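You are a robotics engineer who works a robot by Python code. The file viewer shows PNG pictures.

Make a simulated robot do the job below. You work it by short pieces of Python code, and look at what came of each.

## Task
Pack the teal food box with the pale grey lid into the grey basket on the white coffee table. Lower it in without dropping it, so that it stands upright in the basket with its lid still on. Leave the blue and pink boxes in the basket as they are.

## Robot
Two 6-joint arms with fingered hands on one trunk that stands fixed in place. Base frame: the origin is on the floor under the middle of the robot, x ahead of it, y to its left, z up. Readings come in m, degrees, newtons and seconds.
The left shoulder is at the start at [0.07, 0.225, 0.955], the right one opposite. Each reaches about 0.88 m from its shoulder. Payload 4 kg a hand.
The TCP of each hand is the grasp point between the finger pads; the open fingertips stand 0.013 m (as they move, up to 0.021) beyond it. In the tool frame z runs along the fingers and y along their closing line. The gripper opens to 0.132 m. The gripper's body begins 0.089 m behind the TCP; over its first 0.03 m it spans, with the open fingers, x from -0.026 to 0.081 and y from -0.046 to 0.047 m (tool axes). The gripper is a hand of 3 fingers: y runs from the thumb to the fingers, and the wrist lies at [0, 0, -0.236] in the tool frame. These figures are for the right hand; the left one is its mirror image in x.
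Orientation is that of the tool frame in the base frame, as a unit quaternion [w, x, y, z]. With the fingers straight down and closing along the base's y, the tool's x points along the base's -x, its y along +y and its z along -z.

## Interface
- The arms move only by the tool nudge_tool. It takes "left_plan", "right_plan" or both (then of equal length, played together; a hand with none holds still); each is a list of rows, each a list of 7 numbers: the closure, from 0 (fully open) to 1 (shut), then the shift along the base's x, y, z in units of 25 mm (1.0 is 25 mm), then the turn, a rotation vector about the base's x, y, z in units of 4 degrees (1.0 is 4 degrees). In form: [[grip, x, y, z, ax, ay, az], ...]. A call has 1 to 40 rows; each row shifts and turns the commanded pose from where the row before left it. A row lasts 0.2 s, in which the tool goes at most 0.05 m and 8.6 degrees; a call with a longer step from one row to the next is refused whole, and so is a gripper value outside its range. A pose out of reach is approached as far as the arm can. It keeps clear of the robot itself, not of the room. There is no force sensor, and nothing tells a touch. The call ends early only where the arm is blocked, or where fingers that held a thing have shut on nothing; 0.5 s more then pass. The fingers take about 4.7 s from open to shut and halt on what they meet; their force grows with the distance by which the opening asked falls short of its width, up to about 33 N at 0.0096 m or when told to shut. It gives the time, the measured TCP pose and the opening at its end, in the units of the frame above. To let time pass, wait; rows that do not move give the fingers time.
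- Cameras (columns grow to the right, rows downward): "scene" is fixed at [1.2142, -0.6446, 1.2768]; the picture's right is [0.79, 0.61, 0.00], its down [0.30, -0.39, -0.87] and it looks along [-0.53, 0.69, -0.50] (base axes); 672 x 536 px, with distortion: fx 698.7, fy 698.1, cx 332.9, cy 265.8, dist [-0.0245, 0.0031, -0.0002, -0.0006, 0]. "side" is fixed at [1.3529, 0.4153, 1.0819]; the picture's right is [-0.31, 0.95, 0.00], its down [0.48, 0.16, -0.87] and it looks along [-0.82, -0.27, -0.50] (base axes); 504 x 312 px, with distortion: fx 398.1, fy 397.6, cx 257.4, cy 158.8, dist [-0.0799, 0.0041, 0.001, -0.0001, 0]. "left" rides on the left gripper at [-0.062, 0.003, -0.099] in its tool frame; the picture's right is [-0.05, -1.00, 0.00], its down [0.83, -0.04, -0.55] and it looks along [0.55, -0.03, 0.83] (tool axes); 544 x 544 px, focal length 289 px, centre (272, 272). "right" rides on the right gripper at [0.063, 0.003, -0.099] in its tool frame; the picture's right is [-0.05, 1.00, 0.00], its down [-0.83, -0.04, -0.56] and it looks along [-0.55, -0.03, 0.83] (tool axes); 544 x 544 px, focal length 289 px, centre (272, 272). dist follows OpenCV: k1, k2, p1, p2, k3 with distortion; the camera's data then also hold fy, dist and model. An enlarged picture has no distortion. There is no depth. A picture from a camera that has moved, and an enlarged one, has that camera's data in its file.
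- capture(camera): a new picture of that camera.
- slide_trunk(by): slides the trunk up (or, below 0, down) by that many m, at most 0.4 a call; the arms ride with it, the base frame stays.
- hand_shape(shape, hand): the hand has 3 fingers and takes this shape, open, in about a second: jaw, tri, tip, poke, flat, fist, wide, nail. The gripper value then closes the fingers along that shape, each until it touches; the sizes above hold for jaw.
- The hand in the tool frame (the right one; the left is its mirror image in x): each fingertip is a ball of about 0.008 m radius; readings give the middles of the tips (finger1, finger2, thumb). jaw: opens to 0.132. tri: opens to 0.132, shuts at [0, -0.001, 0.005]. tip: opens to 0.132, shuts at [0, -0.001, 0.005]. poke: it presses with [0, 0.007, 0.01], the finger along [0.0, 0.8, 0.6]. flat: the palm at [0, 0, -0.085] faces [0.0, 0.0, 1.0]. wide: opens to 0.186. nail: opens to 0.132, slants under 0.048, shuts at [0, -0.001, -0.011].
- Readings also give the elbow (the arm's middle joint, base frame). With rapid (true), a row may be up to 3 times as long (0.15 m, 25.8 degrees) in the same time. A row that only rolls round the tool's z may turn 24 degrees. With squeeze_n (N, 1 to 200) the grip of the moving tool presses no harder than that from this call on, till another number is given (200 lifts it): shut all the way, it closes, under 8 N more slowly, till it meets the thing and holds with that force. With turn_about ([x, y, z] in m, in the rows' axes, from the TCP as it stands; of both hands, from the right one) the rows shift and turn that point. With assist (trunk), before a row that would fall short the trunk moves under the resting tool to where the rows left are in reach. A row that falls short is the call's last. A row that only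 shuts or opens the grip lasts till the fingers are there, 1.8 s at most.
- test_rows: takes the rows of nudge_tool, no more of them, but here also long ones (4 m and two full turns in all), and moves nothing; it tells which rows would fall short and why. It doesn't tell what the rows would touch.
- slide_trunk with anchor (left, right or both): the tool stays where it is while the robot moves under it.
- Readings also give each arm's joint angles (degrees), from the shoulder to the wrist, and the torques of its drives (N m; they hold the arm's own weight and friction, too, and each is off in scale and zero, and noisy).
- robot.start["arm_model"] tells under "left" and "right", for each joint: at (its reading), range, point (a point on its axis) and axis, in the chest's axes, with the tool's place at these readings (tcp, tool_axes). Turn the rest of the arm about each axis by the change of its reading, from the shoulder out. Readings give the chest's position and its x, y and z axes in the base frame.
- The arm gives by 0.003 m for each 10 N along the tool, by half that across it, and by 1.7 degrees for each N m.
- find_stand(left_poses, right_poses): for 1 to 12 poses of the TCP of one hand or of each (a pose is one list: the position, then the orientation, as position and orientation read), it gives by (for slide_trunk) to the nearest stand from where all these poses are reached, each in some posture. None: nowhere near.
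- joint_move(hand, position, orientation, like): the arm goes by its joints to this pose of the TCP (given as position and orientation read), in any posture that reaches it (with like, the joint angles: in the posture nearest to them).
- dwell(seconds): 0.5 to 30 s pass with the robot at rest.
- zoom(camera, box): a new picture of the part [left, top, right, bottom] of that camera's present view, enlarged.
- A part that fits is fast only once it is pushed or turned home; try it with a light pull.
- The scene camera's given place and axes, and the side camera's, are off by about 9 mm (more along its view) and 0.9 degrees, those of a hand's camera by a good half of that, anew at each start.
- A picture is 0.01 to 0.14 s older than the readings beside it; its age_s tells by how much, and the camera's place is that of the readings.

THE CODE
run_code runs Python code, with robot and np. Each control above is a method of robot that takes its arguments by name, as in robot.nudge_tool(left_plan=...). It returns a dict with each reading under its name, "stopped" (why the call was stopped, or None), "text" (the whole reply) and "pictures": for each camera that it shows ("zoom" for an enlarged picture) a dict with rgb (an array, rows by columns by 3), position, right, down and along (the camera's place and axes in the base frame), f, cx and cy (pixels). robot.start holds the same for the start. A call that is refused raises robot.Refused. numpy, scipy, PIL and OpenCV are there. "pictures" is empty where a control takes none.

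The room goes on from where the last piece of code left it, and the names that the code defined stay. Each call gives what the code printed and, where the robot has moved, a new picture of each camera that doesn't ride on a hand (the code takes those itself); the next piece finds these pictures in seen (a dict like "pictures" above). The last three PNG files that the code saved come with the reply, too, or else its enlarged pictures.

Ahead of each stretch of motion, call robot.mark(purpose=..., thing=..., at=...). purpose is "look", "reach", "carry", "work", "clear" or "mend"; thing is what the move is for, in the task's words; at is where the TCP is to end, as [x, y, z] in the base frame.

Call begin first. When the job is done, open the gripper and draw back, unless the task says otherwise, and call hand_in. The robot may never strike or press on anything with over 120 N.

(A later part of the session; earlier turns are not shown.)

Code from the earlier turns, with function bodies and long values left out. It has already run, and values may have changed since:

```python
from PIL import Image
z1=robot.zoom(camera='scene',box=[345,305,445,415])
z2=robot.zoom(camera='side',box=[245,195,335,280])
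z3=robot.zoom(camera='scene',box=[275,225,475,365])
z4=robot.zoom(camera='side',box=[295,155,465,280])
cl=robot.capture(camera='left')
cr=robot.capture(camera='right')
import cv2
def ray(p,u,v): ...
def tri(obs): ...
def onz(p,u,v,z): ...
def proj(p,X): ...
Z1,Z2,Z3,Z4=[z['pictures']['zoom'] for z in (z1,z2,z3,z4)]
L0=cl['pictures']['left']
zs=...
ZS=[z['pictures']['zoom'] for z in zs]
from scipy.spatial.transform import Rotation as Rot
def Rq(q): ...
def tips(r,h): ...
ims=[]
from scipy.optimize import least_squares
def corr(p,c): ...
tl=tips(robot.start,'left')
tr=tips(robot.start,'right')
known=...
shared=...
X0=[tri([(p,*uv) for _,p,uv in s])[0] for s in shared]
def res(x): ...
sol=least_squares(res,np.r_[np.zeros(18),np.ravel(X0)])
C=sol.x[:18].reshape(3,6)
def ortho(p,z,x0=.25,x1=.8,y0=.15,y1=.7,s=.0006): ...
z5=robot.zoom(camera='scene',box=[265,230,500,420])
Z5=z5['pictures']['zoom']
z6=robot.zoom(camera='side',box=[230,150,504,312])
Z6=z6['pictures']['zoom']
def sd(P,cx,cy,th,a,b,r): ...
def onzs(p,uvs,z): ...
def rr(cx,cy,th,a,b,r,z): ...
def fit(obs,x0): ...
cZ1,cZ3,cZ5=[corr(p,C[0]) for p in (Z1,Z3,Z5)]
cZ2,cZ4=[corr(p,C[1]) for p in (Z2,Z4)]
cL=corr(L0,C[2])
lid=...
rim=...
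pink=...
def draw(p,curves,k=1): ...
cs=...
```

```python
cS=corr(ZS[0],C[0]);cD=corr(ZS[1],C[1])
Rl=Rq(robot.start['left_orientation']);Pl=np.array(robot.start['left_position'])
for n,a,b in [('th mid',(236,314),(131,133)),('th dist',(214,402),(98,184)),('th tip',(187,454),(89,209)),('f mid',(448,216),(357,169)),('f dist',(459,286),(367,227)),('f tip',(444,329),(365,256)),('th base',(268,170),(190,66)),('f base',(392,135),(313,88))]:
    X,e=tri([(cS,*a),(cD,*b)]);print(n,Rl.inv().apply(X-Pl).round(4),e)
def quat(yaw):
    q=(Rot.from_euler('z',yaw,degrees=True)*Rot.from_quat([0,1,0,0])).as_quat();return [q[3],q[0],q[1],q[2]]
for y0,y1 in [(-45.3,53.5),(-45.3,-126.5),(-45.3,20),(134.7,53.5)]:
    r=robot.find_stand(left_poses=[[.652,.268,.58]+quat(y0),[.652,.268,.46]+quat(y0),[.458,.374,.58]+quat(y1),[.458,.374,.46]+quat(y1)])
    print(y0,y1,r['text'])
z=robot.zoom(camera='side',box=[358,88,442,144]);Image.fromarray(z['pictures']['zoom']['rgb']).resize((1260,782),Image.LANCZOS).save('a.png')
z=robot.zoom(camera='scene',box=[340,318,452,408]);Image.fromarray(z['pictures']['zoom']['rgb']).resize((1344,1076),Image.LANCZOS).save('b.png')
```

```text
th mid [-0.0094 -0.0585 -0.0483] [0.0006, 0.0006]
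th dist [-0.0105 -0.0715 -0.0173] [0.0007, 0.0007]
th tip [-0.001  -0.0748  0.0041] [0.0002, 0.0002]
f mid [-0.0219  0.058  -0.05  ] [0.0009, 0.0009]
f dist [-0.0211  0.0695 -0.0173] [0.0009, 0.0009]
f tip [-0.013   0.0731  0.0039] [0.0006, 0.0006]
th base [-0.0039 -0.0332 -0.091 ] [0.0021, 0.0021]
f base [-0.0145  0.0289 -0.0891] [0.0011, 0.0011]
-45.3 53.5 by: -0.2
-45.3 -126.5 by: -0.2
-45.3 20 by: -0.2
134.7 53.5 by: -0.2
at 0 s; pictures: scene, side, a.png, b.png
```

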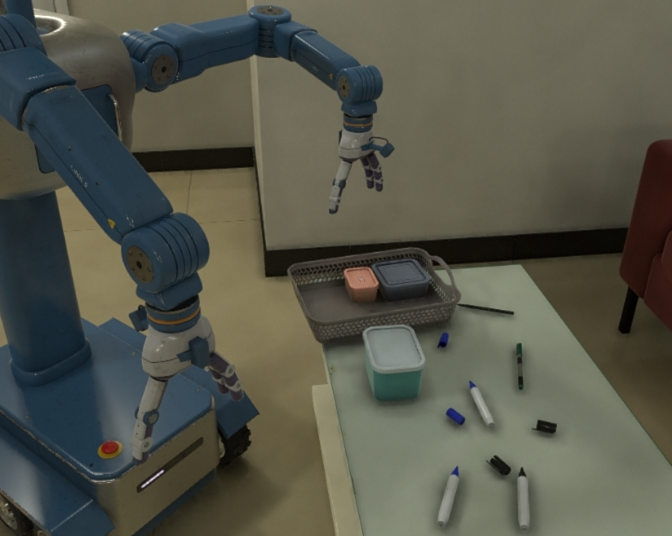

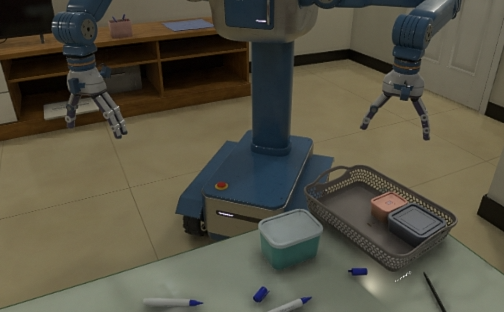

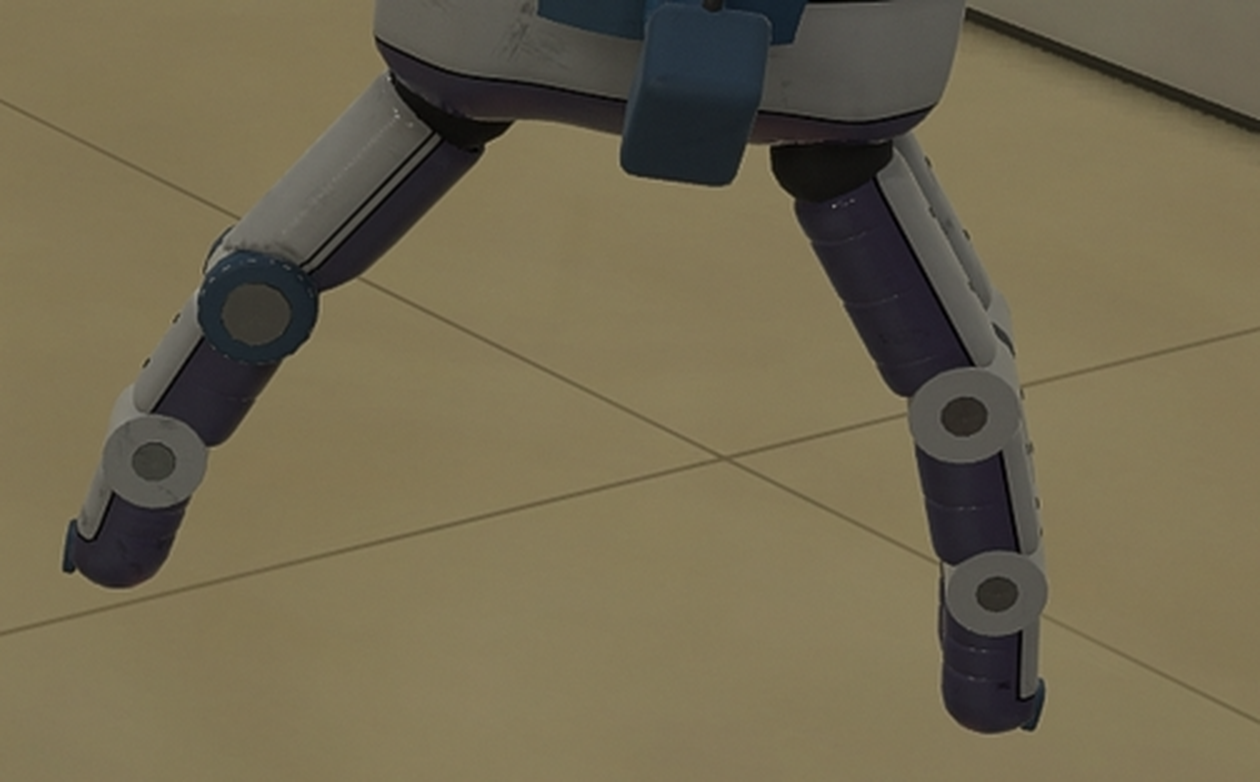

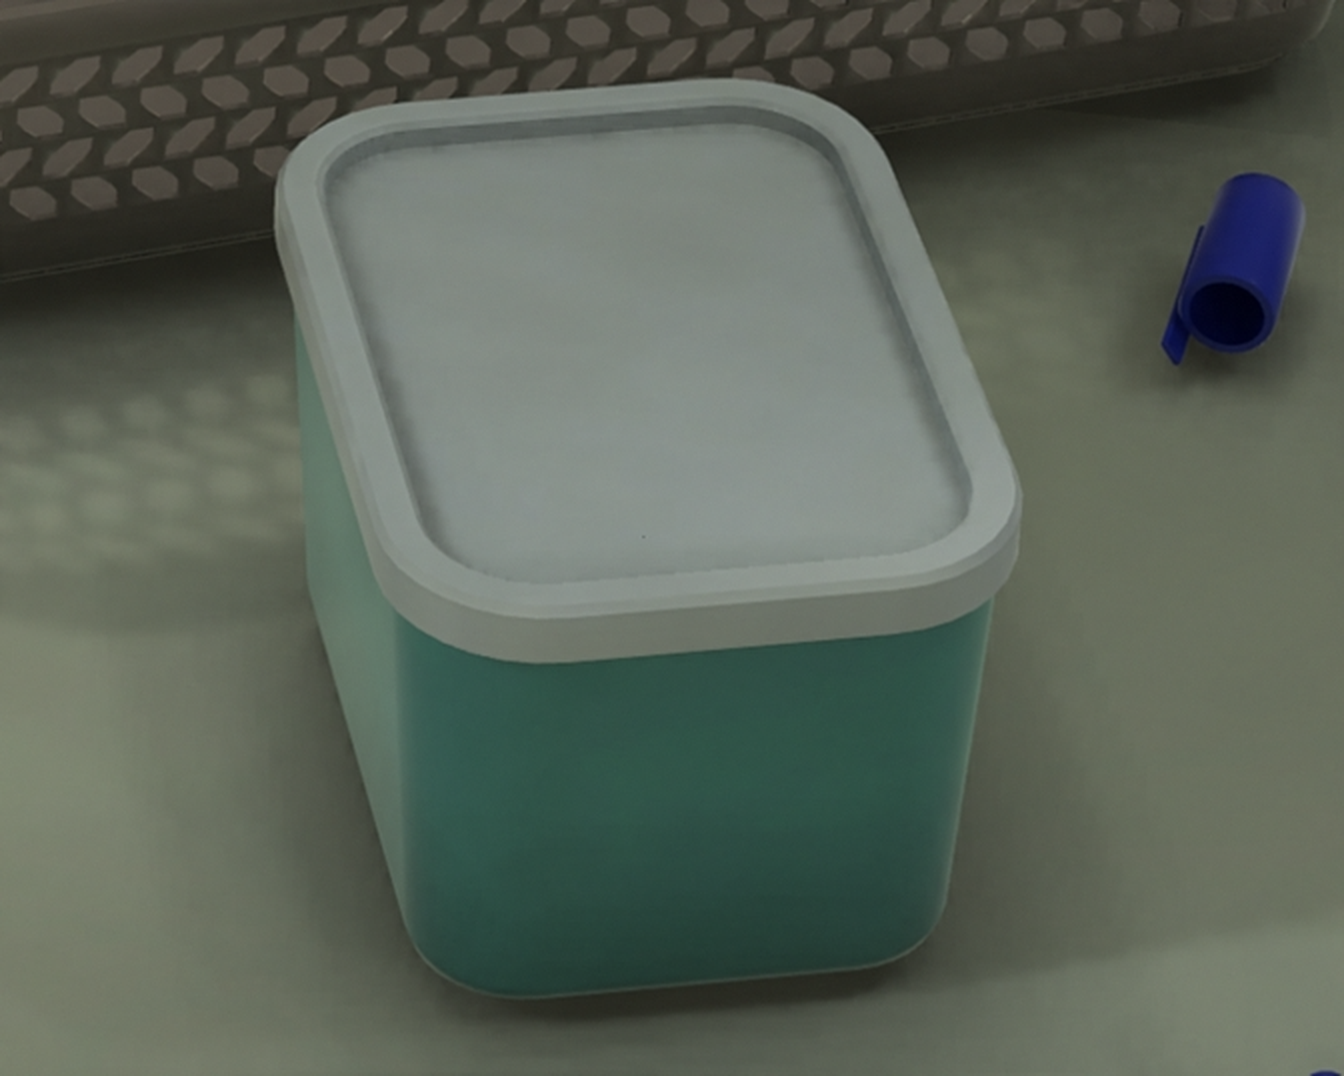

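```python
BC=rim[:2];bth=rim[2];U=np.array([np.cos(bth),np.sin(bth)]);V=np.array([np.sin(bth),-np.cos(bth)])
def uv2(P): d=np.atleast_2d(P)[:,:2]-BC;return np.c_[d@U,d@V]
def orthoB(p,z,s=.0004,g=2.0,curves=()):
    us=np.arange(-.2,.2,s);vs=np.arange(-.15,.15,s);UU,VV=np.meshgrid(us,vs)
    XY=BC+UU.reshape(-1,1)*U+VV.reshape(-1,1)*V
    uv=proj(p,np.c_[XY,np.full(len(XY),z)]).reshape(*UU.shape,2).astype(np.float32)
    im=np.clip(cv2.remap(p['rgb'],uv[...,0],uv[...,1],cv2.INTER_CUBIC)*g,0,255).astype(np.uint8)
    for u in np.arange(-.15,.2,.05):
        c=int(round((u+.2)/s));cv2.line(im,(c,0),(c,im.shape[0]),(255,255,0),1);cv2.putText(im,'u%.2f'%u,(c+2,12),0,.4,(255,255,0))
    for v in np.arange(-.1,.15,.05):
        r=int(round((v+.15)/s));cv2.line(im,(0,r),(im.shape[1],r),(255,255,0),1);cv2.putText(im,'v%.2f'%v,(0,r-2),0,.4,(255,255,0))
    for c in curves: cv2.polylines(im,[((uv2(c)+[.2,.15])/s).round().astype(np.int32)],True,(255,60,60),1,cv2.LINE_AA)
    return im
Image.fromarray(orthoB(cL,.421)).save('a.png');Image.fromarray(orthoB(cL,.484)).save('b.png');Image.fromarray(orthoB(cZ4,.465)).save('c.png')
def seg(d,yaw,g=0): return [g]+list(np.array(d)/.025)+[0,0,yaw/4]
for yw in (-81,99):
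    rows=[seg([.652-.4165,.268-.4659,-.09],-45.3),seg([0,0,-.10],0),seg([0,0,.1],0),seg([.458-.652,.374-.268,0],yw),seg([0,0,-.1],0)]
    print(robot.test_rows(left_plan=rows)['text'])
```

```text
left hand would fall short: row 1, 2, 3, 4, 5 (row 1: joint 4 at its end (1 is at the shoulder); short by 0.105 m and 15.0 degrees; another posture of the arm reaches the last pose; with assist the robot looks for a place from which the rows are in reach)
left fingertips at the last pose, as now bent (base frame): [[0.496, 0.325, 0.481], [0.511, 0.344, 0.481], [0.383, 0.423, 0.482]]
left hand would fall short: row 1, 2, 3, 4 (row 1: joint 4 at its end (1 is at the shoulder); short by 0.105 m and 15.0 degrees; another posture of the arm reaches the last pose; with assist the robot looks for a place from which the rows are in reach)
left fingertips at the last pose, as now bent (base frame): [[0.391, 0.432, 0.481], [0.377, 0.412, 0.481], [0.504, 0.334, 0.482]]
at 0 s; pictures: scene, side, a.png, b.png, c.png
```

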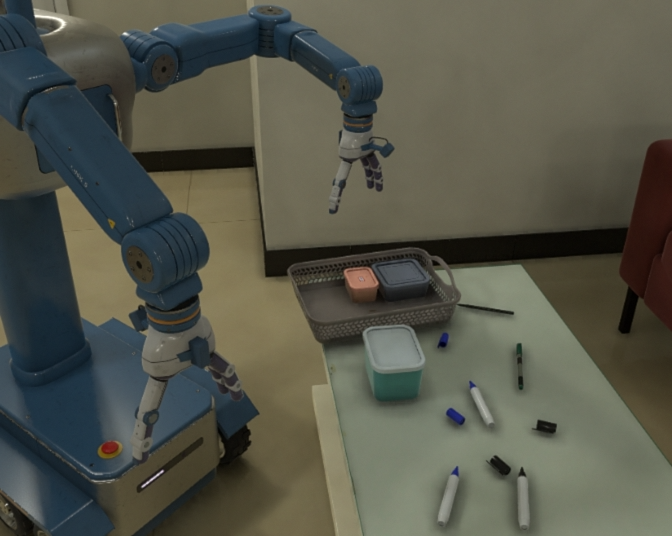

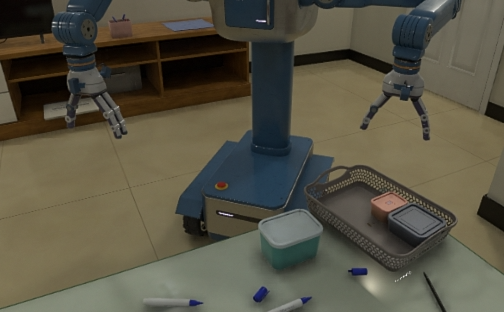

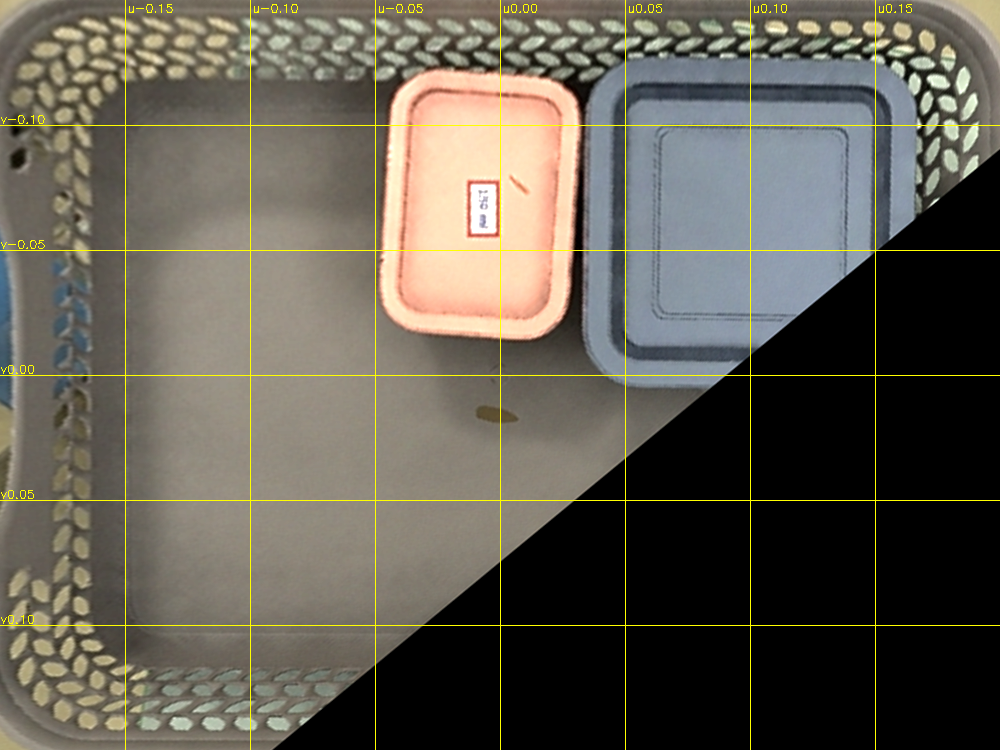

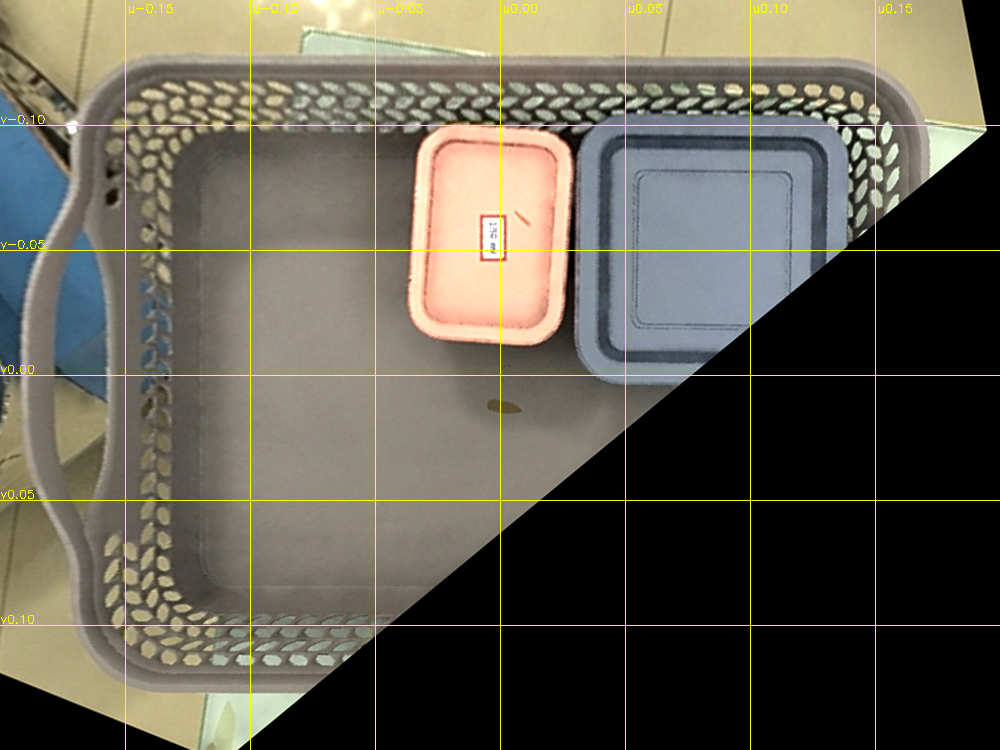

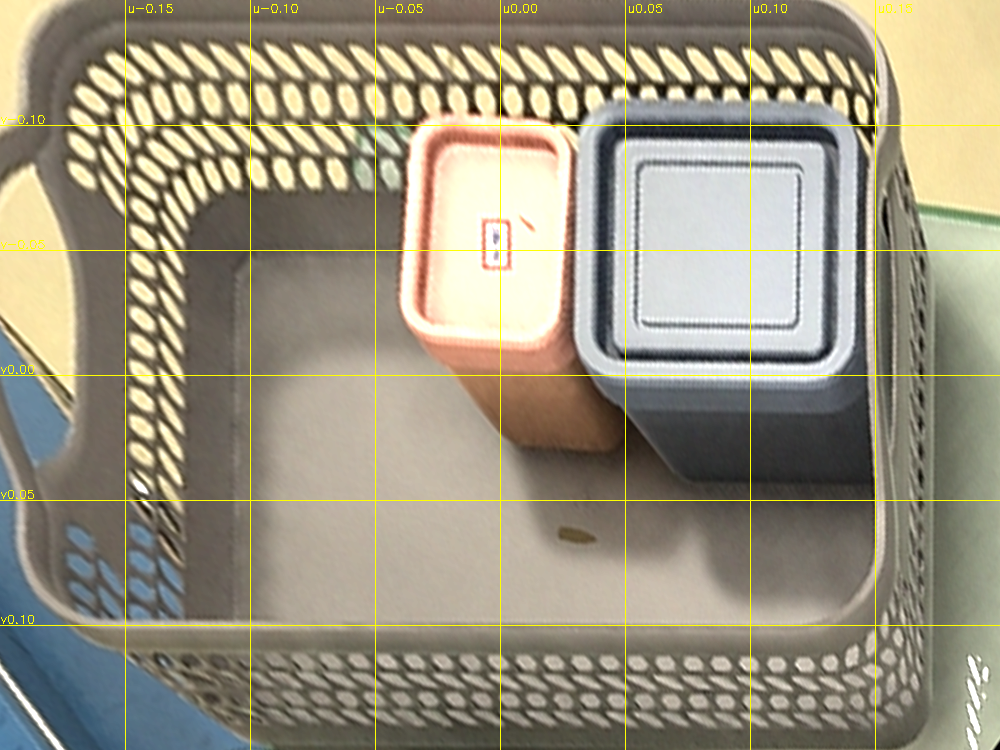

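```python
M=robot.start['arm_model']['left']
def fk(q,st=robot.start,dz=0):
    R=Rot.identity();t=np.zeros(3);pts=[]
    for i in range(7):
        a=np.array(M['axis'][i]);p=np.array(M['point'][i]);pts.append(R.apply(p)+t)
        Ri=Rot.from_rotvec(a*np.radians(q[i]-M['at'][i]))
        t=R.apply(p-Ri.apply(p))+t;R=R*Ri
    Rc=Rot.from_matrix(np.array(st['chest axes']).T);pc=np.array(st['chest position'])+[0,0,dz]
    return Rc.apply(R.apply(M['tcp'])+t)+pc,Rc*R*Rot.from_matrix(np.array(M['tool_axes']).T),Rc.apply(pts)+pc
idx=[0,1,3,4,5,6]
def ik(P,yaw,q0,dz=0,st=robot.start):
    def f(x):
        q=np.zeros(7);q[idx]=x;p,R,_=fk(q,st,dz);return np.r_[p-P,.2*(R*Rq(quat(yaw)).inv()).as_rotvec()]
    s=least_squares(f,np.array(q0)[idx]);q=np.zeros(7);q[idx]=s.x;return q,np.linalg.norm(s.fun)
print(fk(M['at'])[0])
for dz in (0,-.1,-.2):
    q=[120,10,0,60,0,-50,90]
    for P,y in [([.652,.268,.67+dz],-45.3),([.652,.268,.58],-45.3),([.652,.268,.48],-45.3),([.458,.374,.58],-126.5),([.458,.374,.48],-126.5),([.458,.374,.58],-45),([.458,.374,.58],53.5),([.458,.374,.48],53.5)]:
        q,e=ik(P,y,q,dz);print(dz,P,y,q.round(0),round(e,4))
q=M['at']
for t in np.linspace(0,1,11):
    q,e=ik(Pl+t*(np.array([.652,.268,.6725])-Pl),-45.3*t,q);print(round(t,1),q.round(0),round(e,4))
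print(robot.test_rows(left_plan=[seg(np.array([.652-.4165,.268-.4659,0])/12,-45.3/12)]*12)['text'])
```

```text
[0.40545123 0.46647305 0.68192026]
0 [0.652, 0.268, 0.67] -45.3 [115.   5.   0.  60.  -2. -55.  42.] 0.0
0 [0.652, 0.268, 0.58] -45.3 [103.   5.   0.  53.  -1. -50.  41.] 0.0
0 [0.652, 0.268, 0.48] -45.3 [ 84.   4.   0.  34.   1. -51.  40.] 0.0
0 [0.458, 0.374, 0.58] -126.5 [127.  33.   0. 105. -50. -26. -17.] 0.0
0 [0.458, 0.374, 0.48] -126.5 [108.  27.   0.  94. -35. -15. -29.] 0.0
0 [0.458, 0.374, 0.58] -45 [127.  33.   0. 105. -50. -26.  64.] 0.0
0 [0.458, 0.374, 0.58] 53.5 [127.  33.   0. 105. -50. -26. 162.] 0.0
0 [0.458, 0.374, 0.48] 53.5 [108.  27.   0.  94. -35. -15. 151.] 0.0
-0.1 [0.652, 0.268, 0.5700000000000001] -45.3 [115.   5.   0.  60.  -2. -55.  42.] 0.0
-0.1 [0.652, 0.268, 0.58] -45.3 [116.   5.   0.  60.  -3. -56.  42.] 0.0
-0.1 [0.652, 0.268, 0.48] -45.3 [103.   5.   0.  53.  -1. -50.  41.] 0.0
-0.1 [0.458, 0.374, 0.58] -126.5 [145.  38.   0. 110. -51. -40. -18.] 0.0
-0.1 [0.458, 0.374, 0.48] -126.5 [127.  33.   0. 105. -50. -26. -17.] 0.0
-0.1 [0.458, 0.374, 0.58] -45 [145.  38.   0. 110. -51. -40.  64.] 0.0
-0.1 [0.458, 0.374, 0.58] 53.5 [145.  38.   0. 110. -51. -40. 162.] 0.0
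-0.1 [0.458, 0.374, 0.48] 53.5 [127.  33.   0. 105. -50. -26. 162.] 0.0
-0.2 [0.652, 0.268, 0.47000000000000003] -45.3 [115.   5.   0.  60.  -2. -55.  42.] 0.0
-0.2 [0.652, 0.268, 0.58] -45.3 [125.   5.   0.  59.  -3. -66.  42.] 0.0
-0.2 [0.652, 0.268, 0.48] -45.3 [116.   5.   0.  60.  -3. -56.  42.] 0.0
-0.2 [0.458, 0.374, 0.58] -126.5 [159.  37.   0. 109. -44. -54. -22.] 0.0
-0.2 [0.458, 0.374, 0.48] -126.5 [145.  38.   0. 110. -51. -40. -18.] 0.0
-0.2 [0.458, 0.374, 0.58] -45 [159.  37.   0. 109. -44. -54.  59.] 0.0
-0.2 [0.458, 0.374, 0.58] 53.5 [159.  37.   0. 109. -44. -54. 158.] 0.0
-0.2 [0.458, 0.374, 0.48] 53.5 [145.  38.   0. 110. -51. -40. 162.] 0.0
0.0 [160.  73.   0. 108. 100.  66. -71.] 0.0
0.1 [150.  57.   0. 106. 114.  52. -78.] 0.0
0.2 [144.  46.   0. 103. 125.  46. -86.] 0.0
0.3 [140.  38.   0. 100. 136.  42. -94.] 0.0
0.4 [ 136.   31.    0.   96.  146.   41. -103.] 0.0
0.5 [ 133.   25.    0.   92.  154.   41. -111.] 0.0
0.6 [ 129.   19.    0.   87.  162.   42. -118.] 0.0
0.7 [ 126.   15.    0.   82.  167.   44. -125.] 0.0
0.8 [ 123.   11.    0.   76.  172.   47. -130.] 0.0
0.9 [ 119.    8.    0.   68.  175.   51. -134.] 0.0
1.0 [ 115.    5.    0.   60.  178.   55. -138.] 0.0
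left hand would fall short: row 9, 10, 11, 12 (row 9: joint 4 at its end (1 is at the shoulder); short by 0.019 m and 3.0 degrees; another posture of the arm reaches the last pose; with assist the robot looks for a place from which the rows are in reach)
left fingertips at the last pose, as now bent (base frame): [[0.698, 0.316, 0.671], [0.681, 0.333, 0.671], [0.584, 0.22, 0.672]]
at 0 s; pictures: scene, side
```

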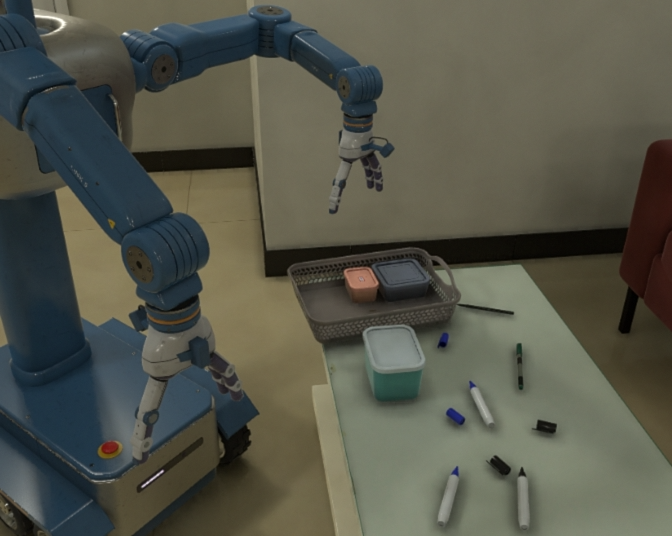

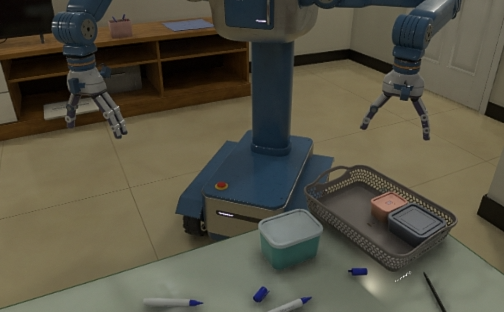

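```python
qt,e=ik([.652-.012,.268,.59+.012],-45.3,[103,5,0,53,-1,-50,41]);print(qt.round(1))
for t in np.linspace(0,1,11):
    p,R,pts=fk(np.array(M['at'])*(1-t)+qt*t);print(round(t,1),p.round(3),R.as_matrix()[:,2].round(2),pts[3].round(2))
# placement clearance
def clear(uc,vc,ang):
    c=BC+uc*U+vc*V;th=bth+np.radians(ang)
    bot=rr(*c,th,.0604,.0433,.0186,.421);mid=rr(*c,th,.063,.046,.021,.463);top=rr(*c,th,.064,.047,.022,.485)
    w0=-sd(bot,*BC,bth,.147,.103,.02).max();w1=-sd(top,*BC,bth,.162,.120,.033).max()
    pk=sd(np.vstack([mid*(1-t)+np.roll(mid,1,0)*t for t in np.linspace(0,1,30)]),*pink[:6]).min()
    e1=np.array([np.cos(th),np.sin(th)]);e2=np.array([np.sin(th),-np.cos(th)])
    f=np.array([c+e2*.059+e1*s*.012 for s in(-1,1)]);fw=-sd(f,*BC,bth,.160,.118,.033).max()-.0095
    return np.round([w0,w1,pk,fw],4)
for ang in (0,-10,-20,-30,-45):
    best=max(((min(clear(u,v,ang)-[0,0,0,.004]),u,v) for u in np.arange(-.09,-.05,.002) for v in np.arange(.02,.05,.001)))
    print(ang,np.round(best,4),clear(best[1],best[2],ang))
for ang in (10,20,30,45):
    best=max(((min(clear(u,v,ang)-[0,0,0,.004]),u,v) for u in np.arange(-.09,-.05,.002) for v in np.arange(.02,.05,.001)))
    print(ang,np.round(best,4),clear(best[1],best[2],ang))
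```

```text
[108.5   4.9   0.   60.6  -2.1 -47.9  41.5]
0.0 [0.405 0.466 0.682] [-0.01  0.   -1.  ] [0.1  0.55 0.96]
0.1 [0.452 0.542 0.691] [ 0.15  0.23 -0.96] [0.11 0.54 1.01]
0.2 [0.504 0.601 0.72 ] [ 0.31  0.41 -0.86] [0.14 0.53 1.04]
0.3 [0.563 0.63  0.758] [ 0.48  0.5  -0.72] [0.16 0.51 1.07]
0.4 [0.624 0.622 0.791] [ 0.64  0.47 -0.61] [0.2  0.49 1.1 ]
0.5 [0.68  0.58  0.804] [ 0.75  0.35 -0.56] [0.24 0.46 1.11]
0.6 [0.72  0.514 0.792] [ 0.78  0.17 -0.6 ] [0.27 0.42 1.11]
0.7 [0.736 0.438 0.755] [ 0.71 -0.   -0.71] [0.31 0.38 1.1 ]
0.8 [0.724 0.367 0.703] [ 0.53 -0.11 -0.84] [0.34 0.34 1.09]
0.9 [0.689 0.309 0.648] [ 0.27 -0.11 -0.96] [0.37 0.3  1.06]
1.0 [0.64  0.268 0.602] [ 0.  0. -1.] [0.38 0.25 1.03]
0 [ 0.0075 -0.074   0.038 ] [0.0126 0.024  0.0076 0.0115]
-10 [ 0.0102 -0.072   0.034 ] [0.011  0.0223 0.0102 0.0143]
-20 [ 0.012 -0.066  0.033] [0.014  0.0261 0.0123 0.016 ]
-30 [ 0.0119 -0.068   0.03  ] [0.0119 0.0232 0.0124 0.0214]
-45 [ 0.0105 -0.07    0.027 ] [0.0105 0.0228 0.0109 0.0303]
10 [ 0.0045 -0.078   0.039 ] [0.005  0.0163 0.0045 0.0093]
20 [ 0.003 -0.076  0.042] [0.0048 0.0161 0.0036 0.007 ]
30 [ 0.0022 -0.076   0.04  ] [0.0022 0.0152 0.0024 0.0114]
45 [ 0.0035 -0.078   0.034 ] [0.0035 0.0148 0.0046 0.0243]
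at 0 s; pictures: none, as the robot has not moved
```

```python
robot.mark(purpose='reach',thing='teal food box',at=[.652,.268,.48])
r=robot.joint_move(hand='left',position=[.652,.268,.59],orientation=quat(-45.3),like=[float(v) for v in qt])
print(r['text'])
c1=robot.capture(camera='left');L1=c1['pictures']['left']
print({k:(v if k!='rgb' else v.shape) for k,v in L1.items()})
Image.fromarray(cv2.resize(L1['rgb'],None,fx=2,fy=2,interpolation=cv2.INTER_CUBIC)).save('a.png')
Image.fromarray(draw(L1,cs,2)).save('b.png')
```

```text
t: 3.5
left_position: [0.6528, 0.2677, 0.5899]
left_orientation: [-0.002, 0.386, 0.922, -0.003]
left_width: 0.132
left_shape: jaw
left_fingertips: [[-0.0123, 0.0733, 0.0048], [0.0123, 0.0744, 0.0048], [0.0, -0.0749, 0.0041]]
left_joint angles: [108.7, 5.0, 0.0, 61.0, -1.8, -46.9, 41.0]
left_joint torques: [22.57, 4.42, -3.89, -3.88, 0.58, 0.19, -0.68]
left_elbow: [0.3839, 0.2539, 1.0308]
right_position: [0.6598, -0.2244, 0.6793]
right_orientation: [-0.002, 0.0, 1.0, 0.0]
right_width: 0.1319
right_shape: jaw
right_fingertips: [[0.0122, 0.0742, 0.0046], [-0.0119, 0.0739, 0.0052], [0.0002, -0.0747, 0.0035]]
right_joint angles: [119.5, 0.0, 0.0, 64.8, 0.0, -53.8, -90.0]
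right_joint torques: [19.39, -0.06, -0.84, -3.62, -0.04, -0.03, 0.05]
right_elbow: [0.3648, -0.2286, 1.0883]
trunk travel left (down, up): [-0.488, 0.352]
chest position: [0.0186, 0.0002, 0.9552]
chest axes: [[0.9998, 0.0001, -0.0194], [-0.0001, 1.0, -0.0001], [0.0194, 0.0001, 0.9998]]
{'position': array([0.7009, 0.2267, 0.6872]), 'right': array([-0.6756, -0.7372,  0.0072]), 'down': array([-0.6093,  0.5639,  0.5574]), 'along': array([-0.415 ,  0.3722, -0.8302]), 'f': 288.8, 'cx': 272.0, 'cy': 272.0, 'age_s': 0.053, 'rgb': (544, 544, 3)}
at 3 s; pictures: scene, side, a.png, b.png
```

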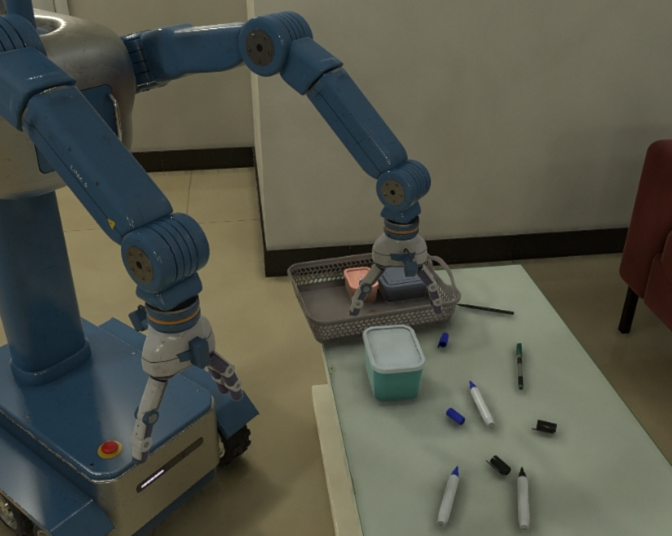

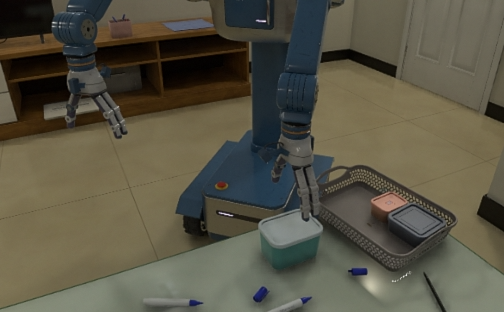

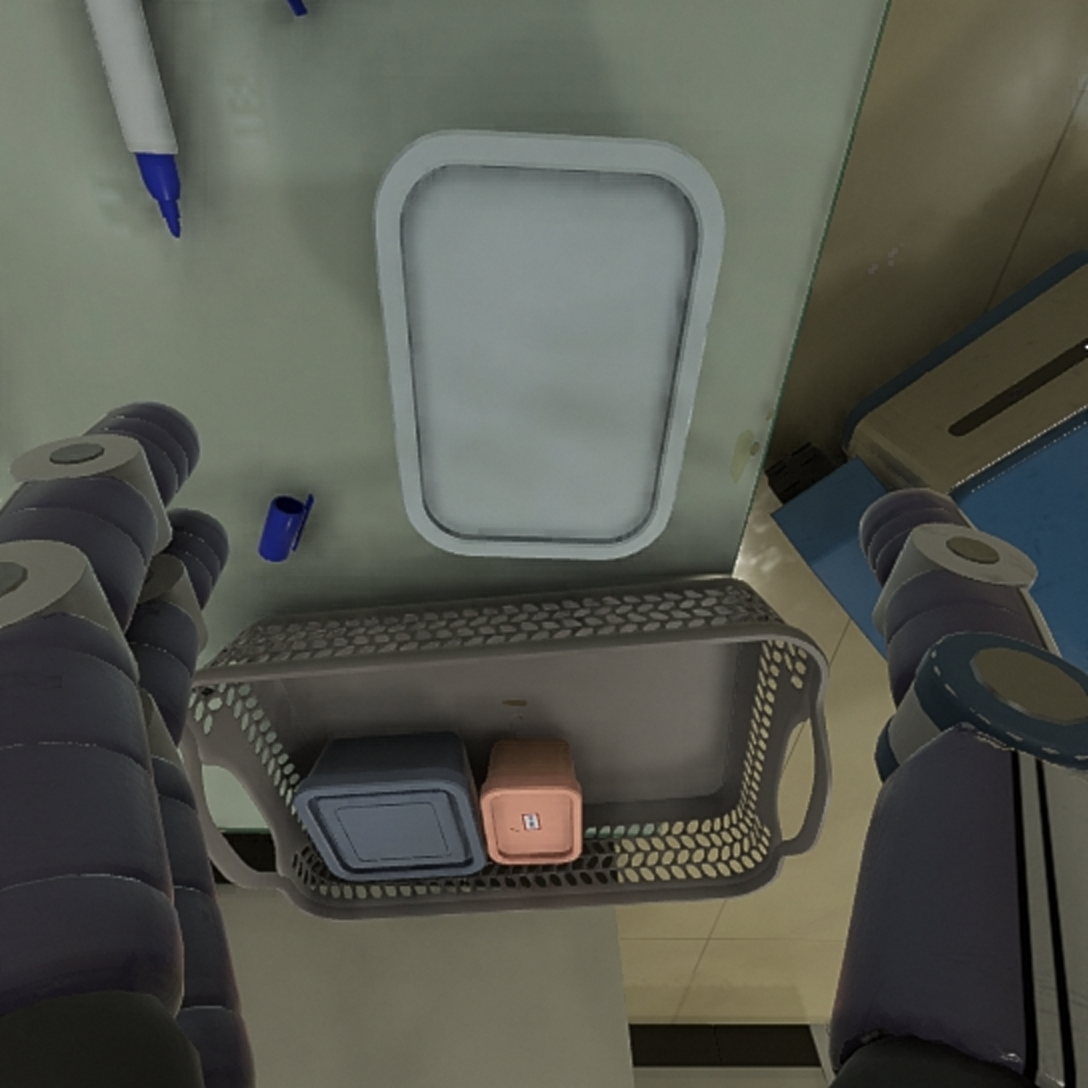

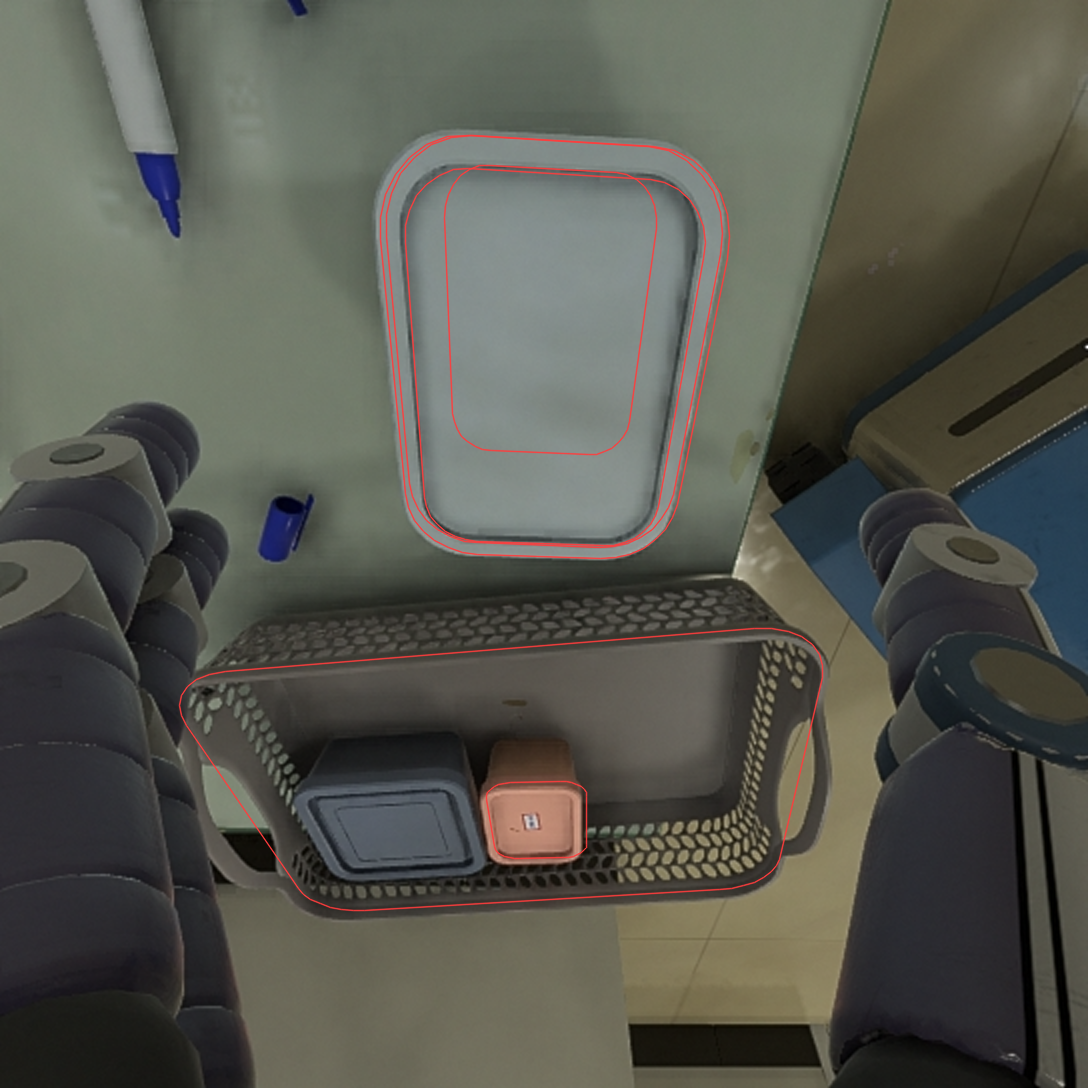

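```python
r1=r
za=robot.zoom(camera='scene',box=[335,270,460,375])['pictures']['zoom'];zb=robot.zoom(camera='side',box=[245,165,335,270])['pictures']['zoom']
def dots(p,P,k,curves=(),rad=.008):
    im=draw(p,curves,k)
    for X,(u,v) in zip(P,proj(p,P)):
        cv2.circle(im,(int(u*k),int(v*k)),int(rad*p['f']*k/((X-p['position'])@p['along'])),(255,255,0),1,cv2.LINE_AA)
    return im
Image.fromarray(dots(corr(za,C[0]),tips(r,'left'),2,cs[:1])).save('a.png');Image.fromarray(dots(corr(zb,C[1]),tips(r,'left'),3,cs[:1])).save('b.png')
Image.fromarray(dots(L1,tips(r,'left'),2)).save('c.png')
```

```text
at 3 s; pictures: a.png, b.png, c.png
```

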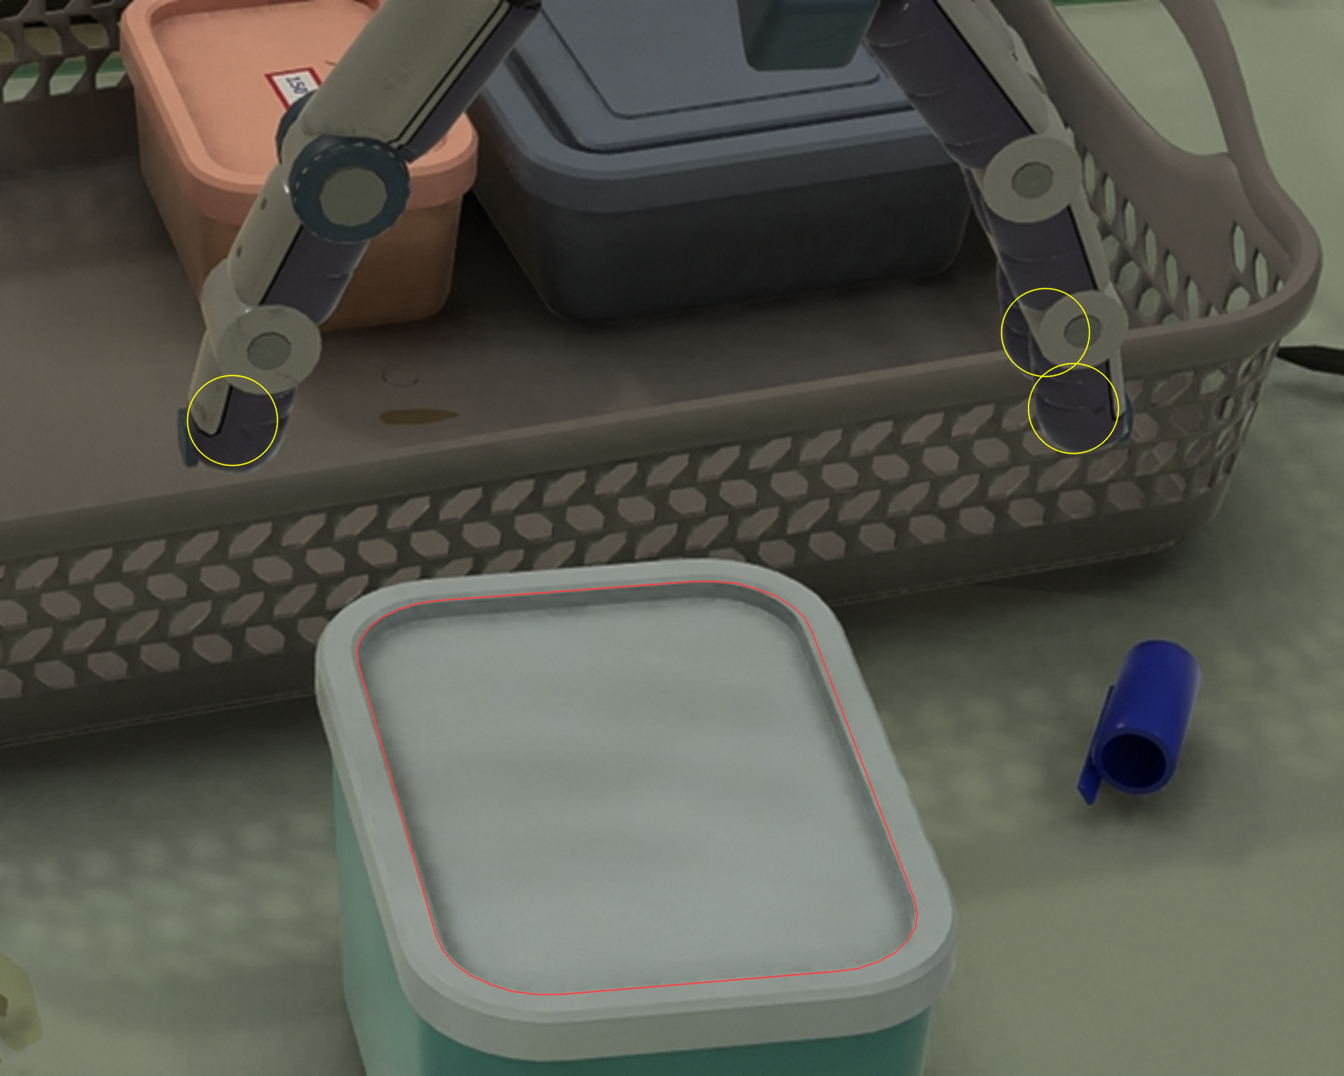

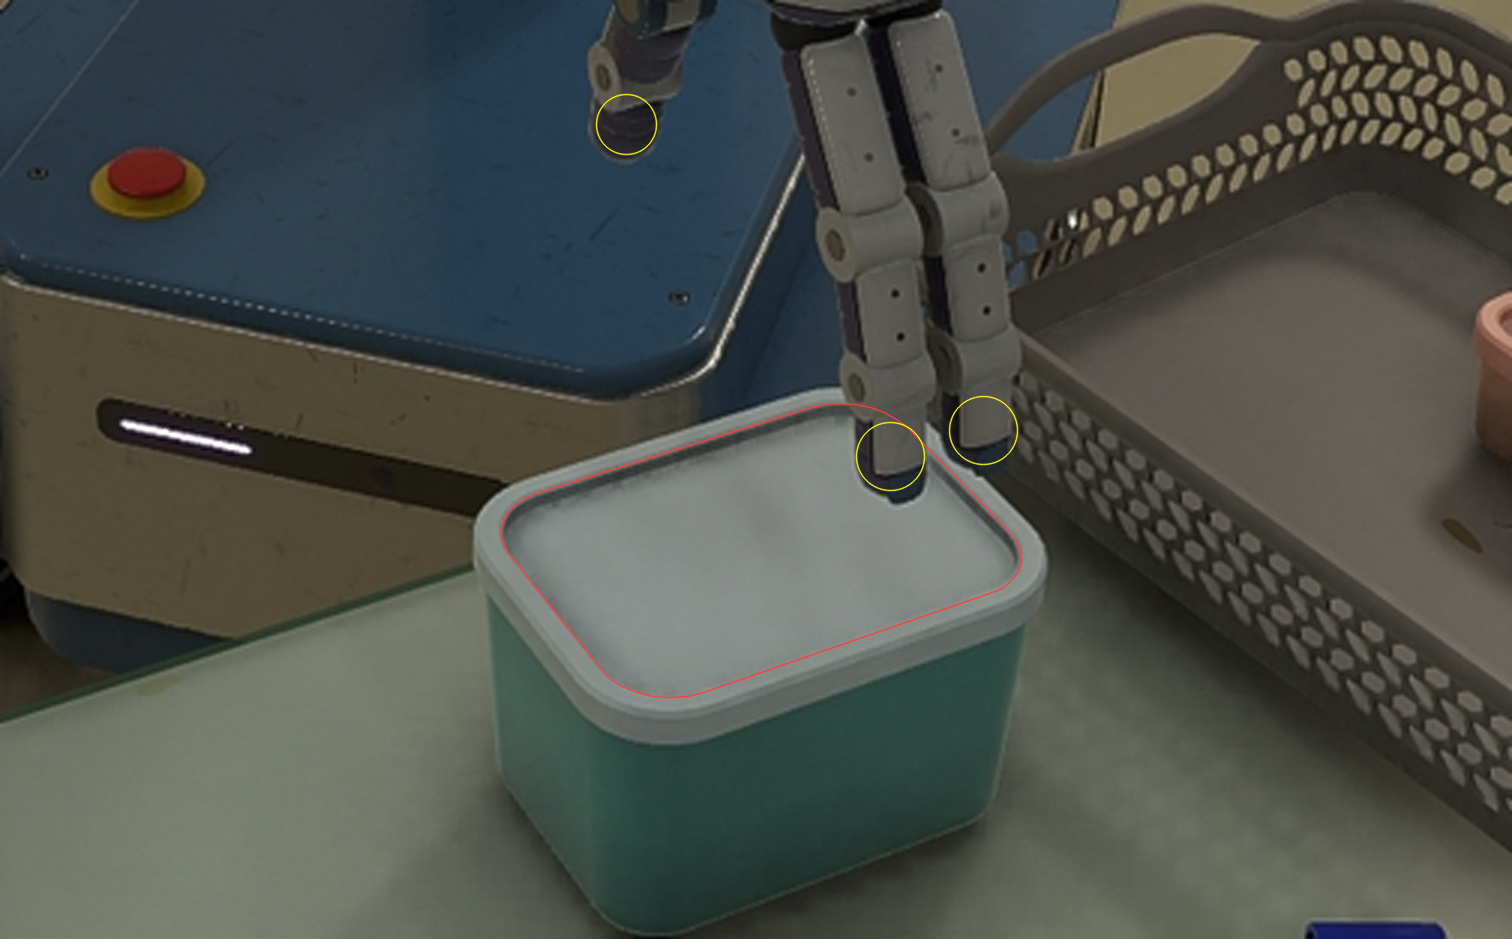

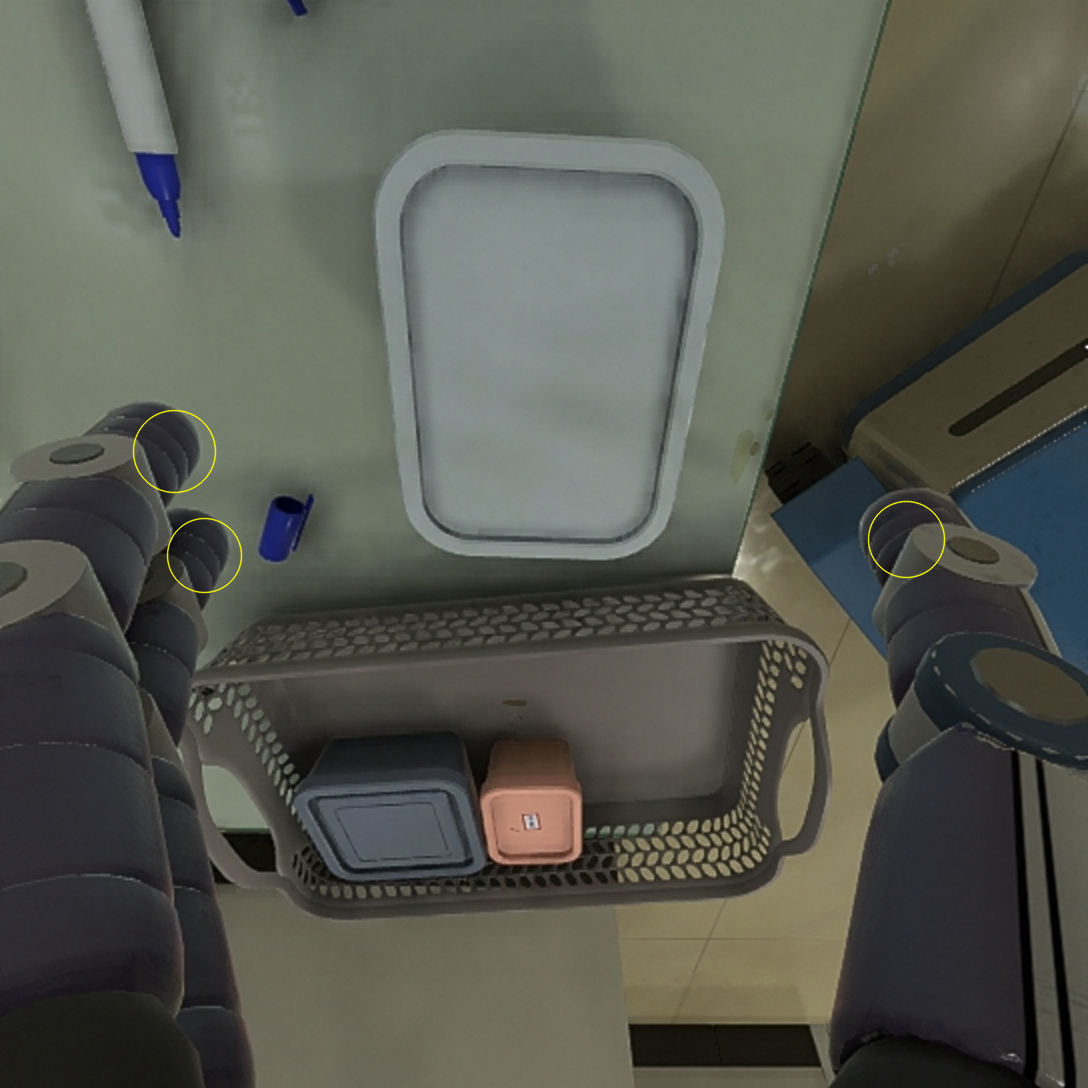

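```python
cmd=np.array([.652,.268,.59]);cyaw=-45.3
def rows_to(Ps,yaws,gs):
    global cmd,cyaw
    out=[]
    for P,y,g in zip(Ps,yaws,gs):
        out.append([float(v) for v in seg(np.array(P)-cmd,y-cyaw,g)]);cmd=np.array(P,float);cyaw=y
    return out
T=np.array([.6516,.268,.482]);fr=np.array([.14,.36,.6,.8,.94,1.])
rows=rows_to([cmd+(T-cmd)*f for f in fr],[cyaw]*6,[.03,.06,.09,.12,.15,.15])
robot.mark(purpose='reach',thing='teal food box',at=list(T))
r=robot.nudge_tool(left_plan=rows)
def show(r): print(r['stopped'],{k:r[k] for k in ('t','left_position','left_orientation','left_width','left_fingertips','left_joint angles','left_joint torques')})
show(r)
za=robot.zoom(camera='scene',box=[335,305,460,405])['pictures']['zoom'];L2=robot.capture(camera='left')['pictures']['left']
Image.fromarray(dots(corr(za,C[0]),tips(r,'left'),2,cs[:1])).save('a.png');Image.fromarray(draw(L2,[],2)).save('b.png')
```

```text
None {'t': 5.3, 'left_position': [0.651, 0.2687, 0.4806], 'left_orientation': [-0.001, 0.386, 0.922, -0.004], 'left_width': 0.1114, 'left_fingertips': [[-0.0126, 0.0642, 0.0053], [0.0124, 0.0649, 0.0049], [-0.0001, -0.0643, 0.0037]], 'left_joint angles': [91.1, 4.4, 0.0, 45.6, 0.3, -44.6, 39.8], 'left_joint torques': [22.39, 5.95, -4.05, -4.24, 0.36, 0.3, -0.58]}
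at 5 s; pictures: scene, side, a.png, b.png
```

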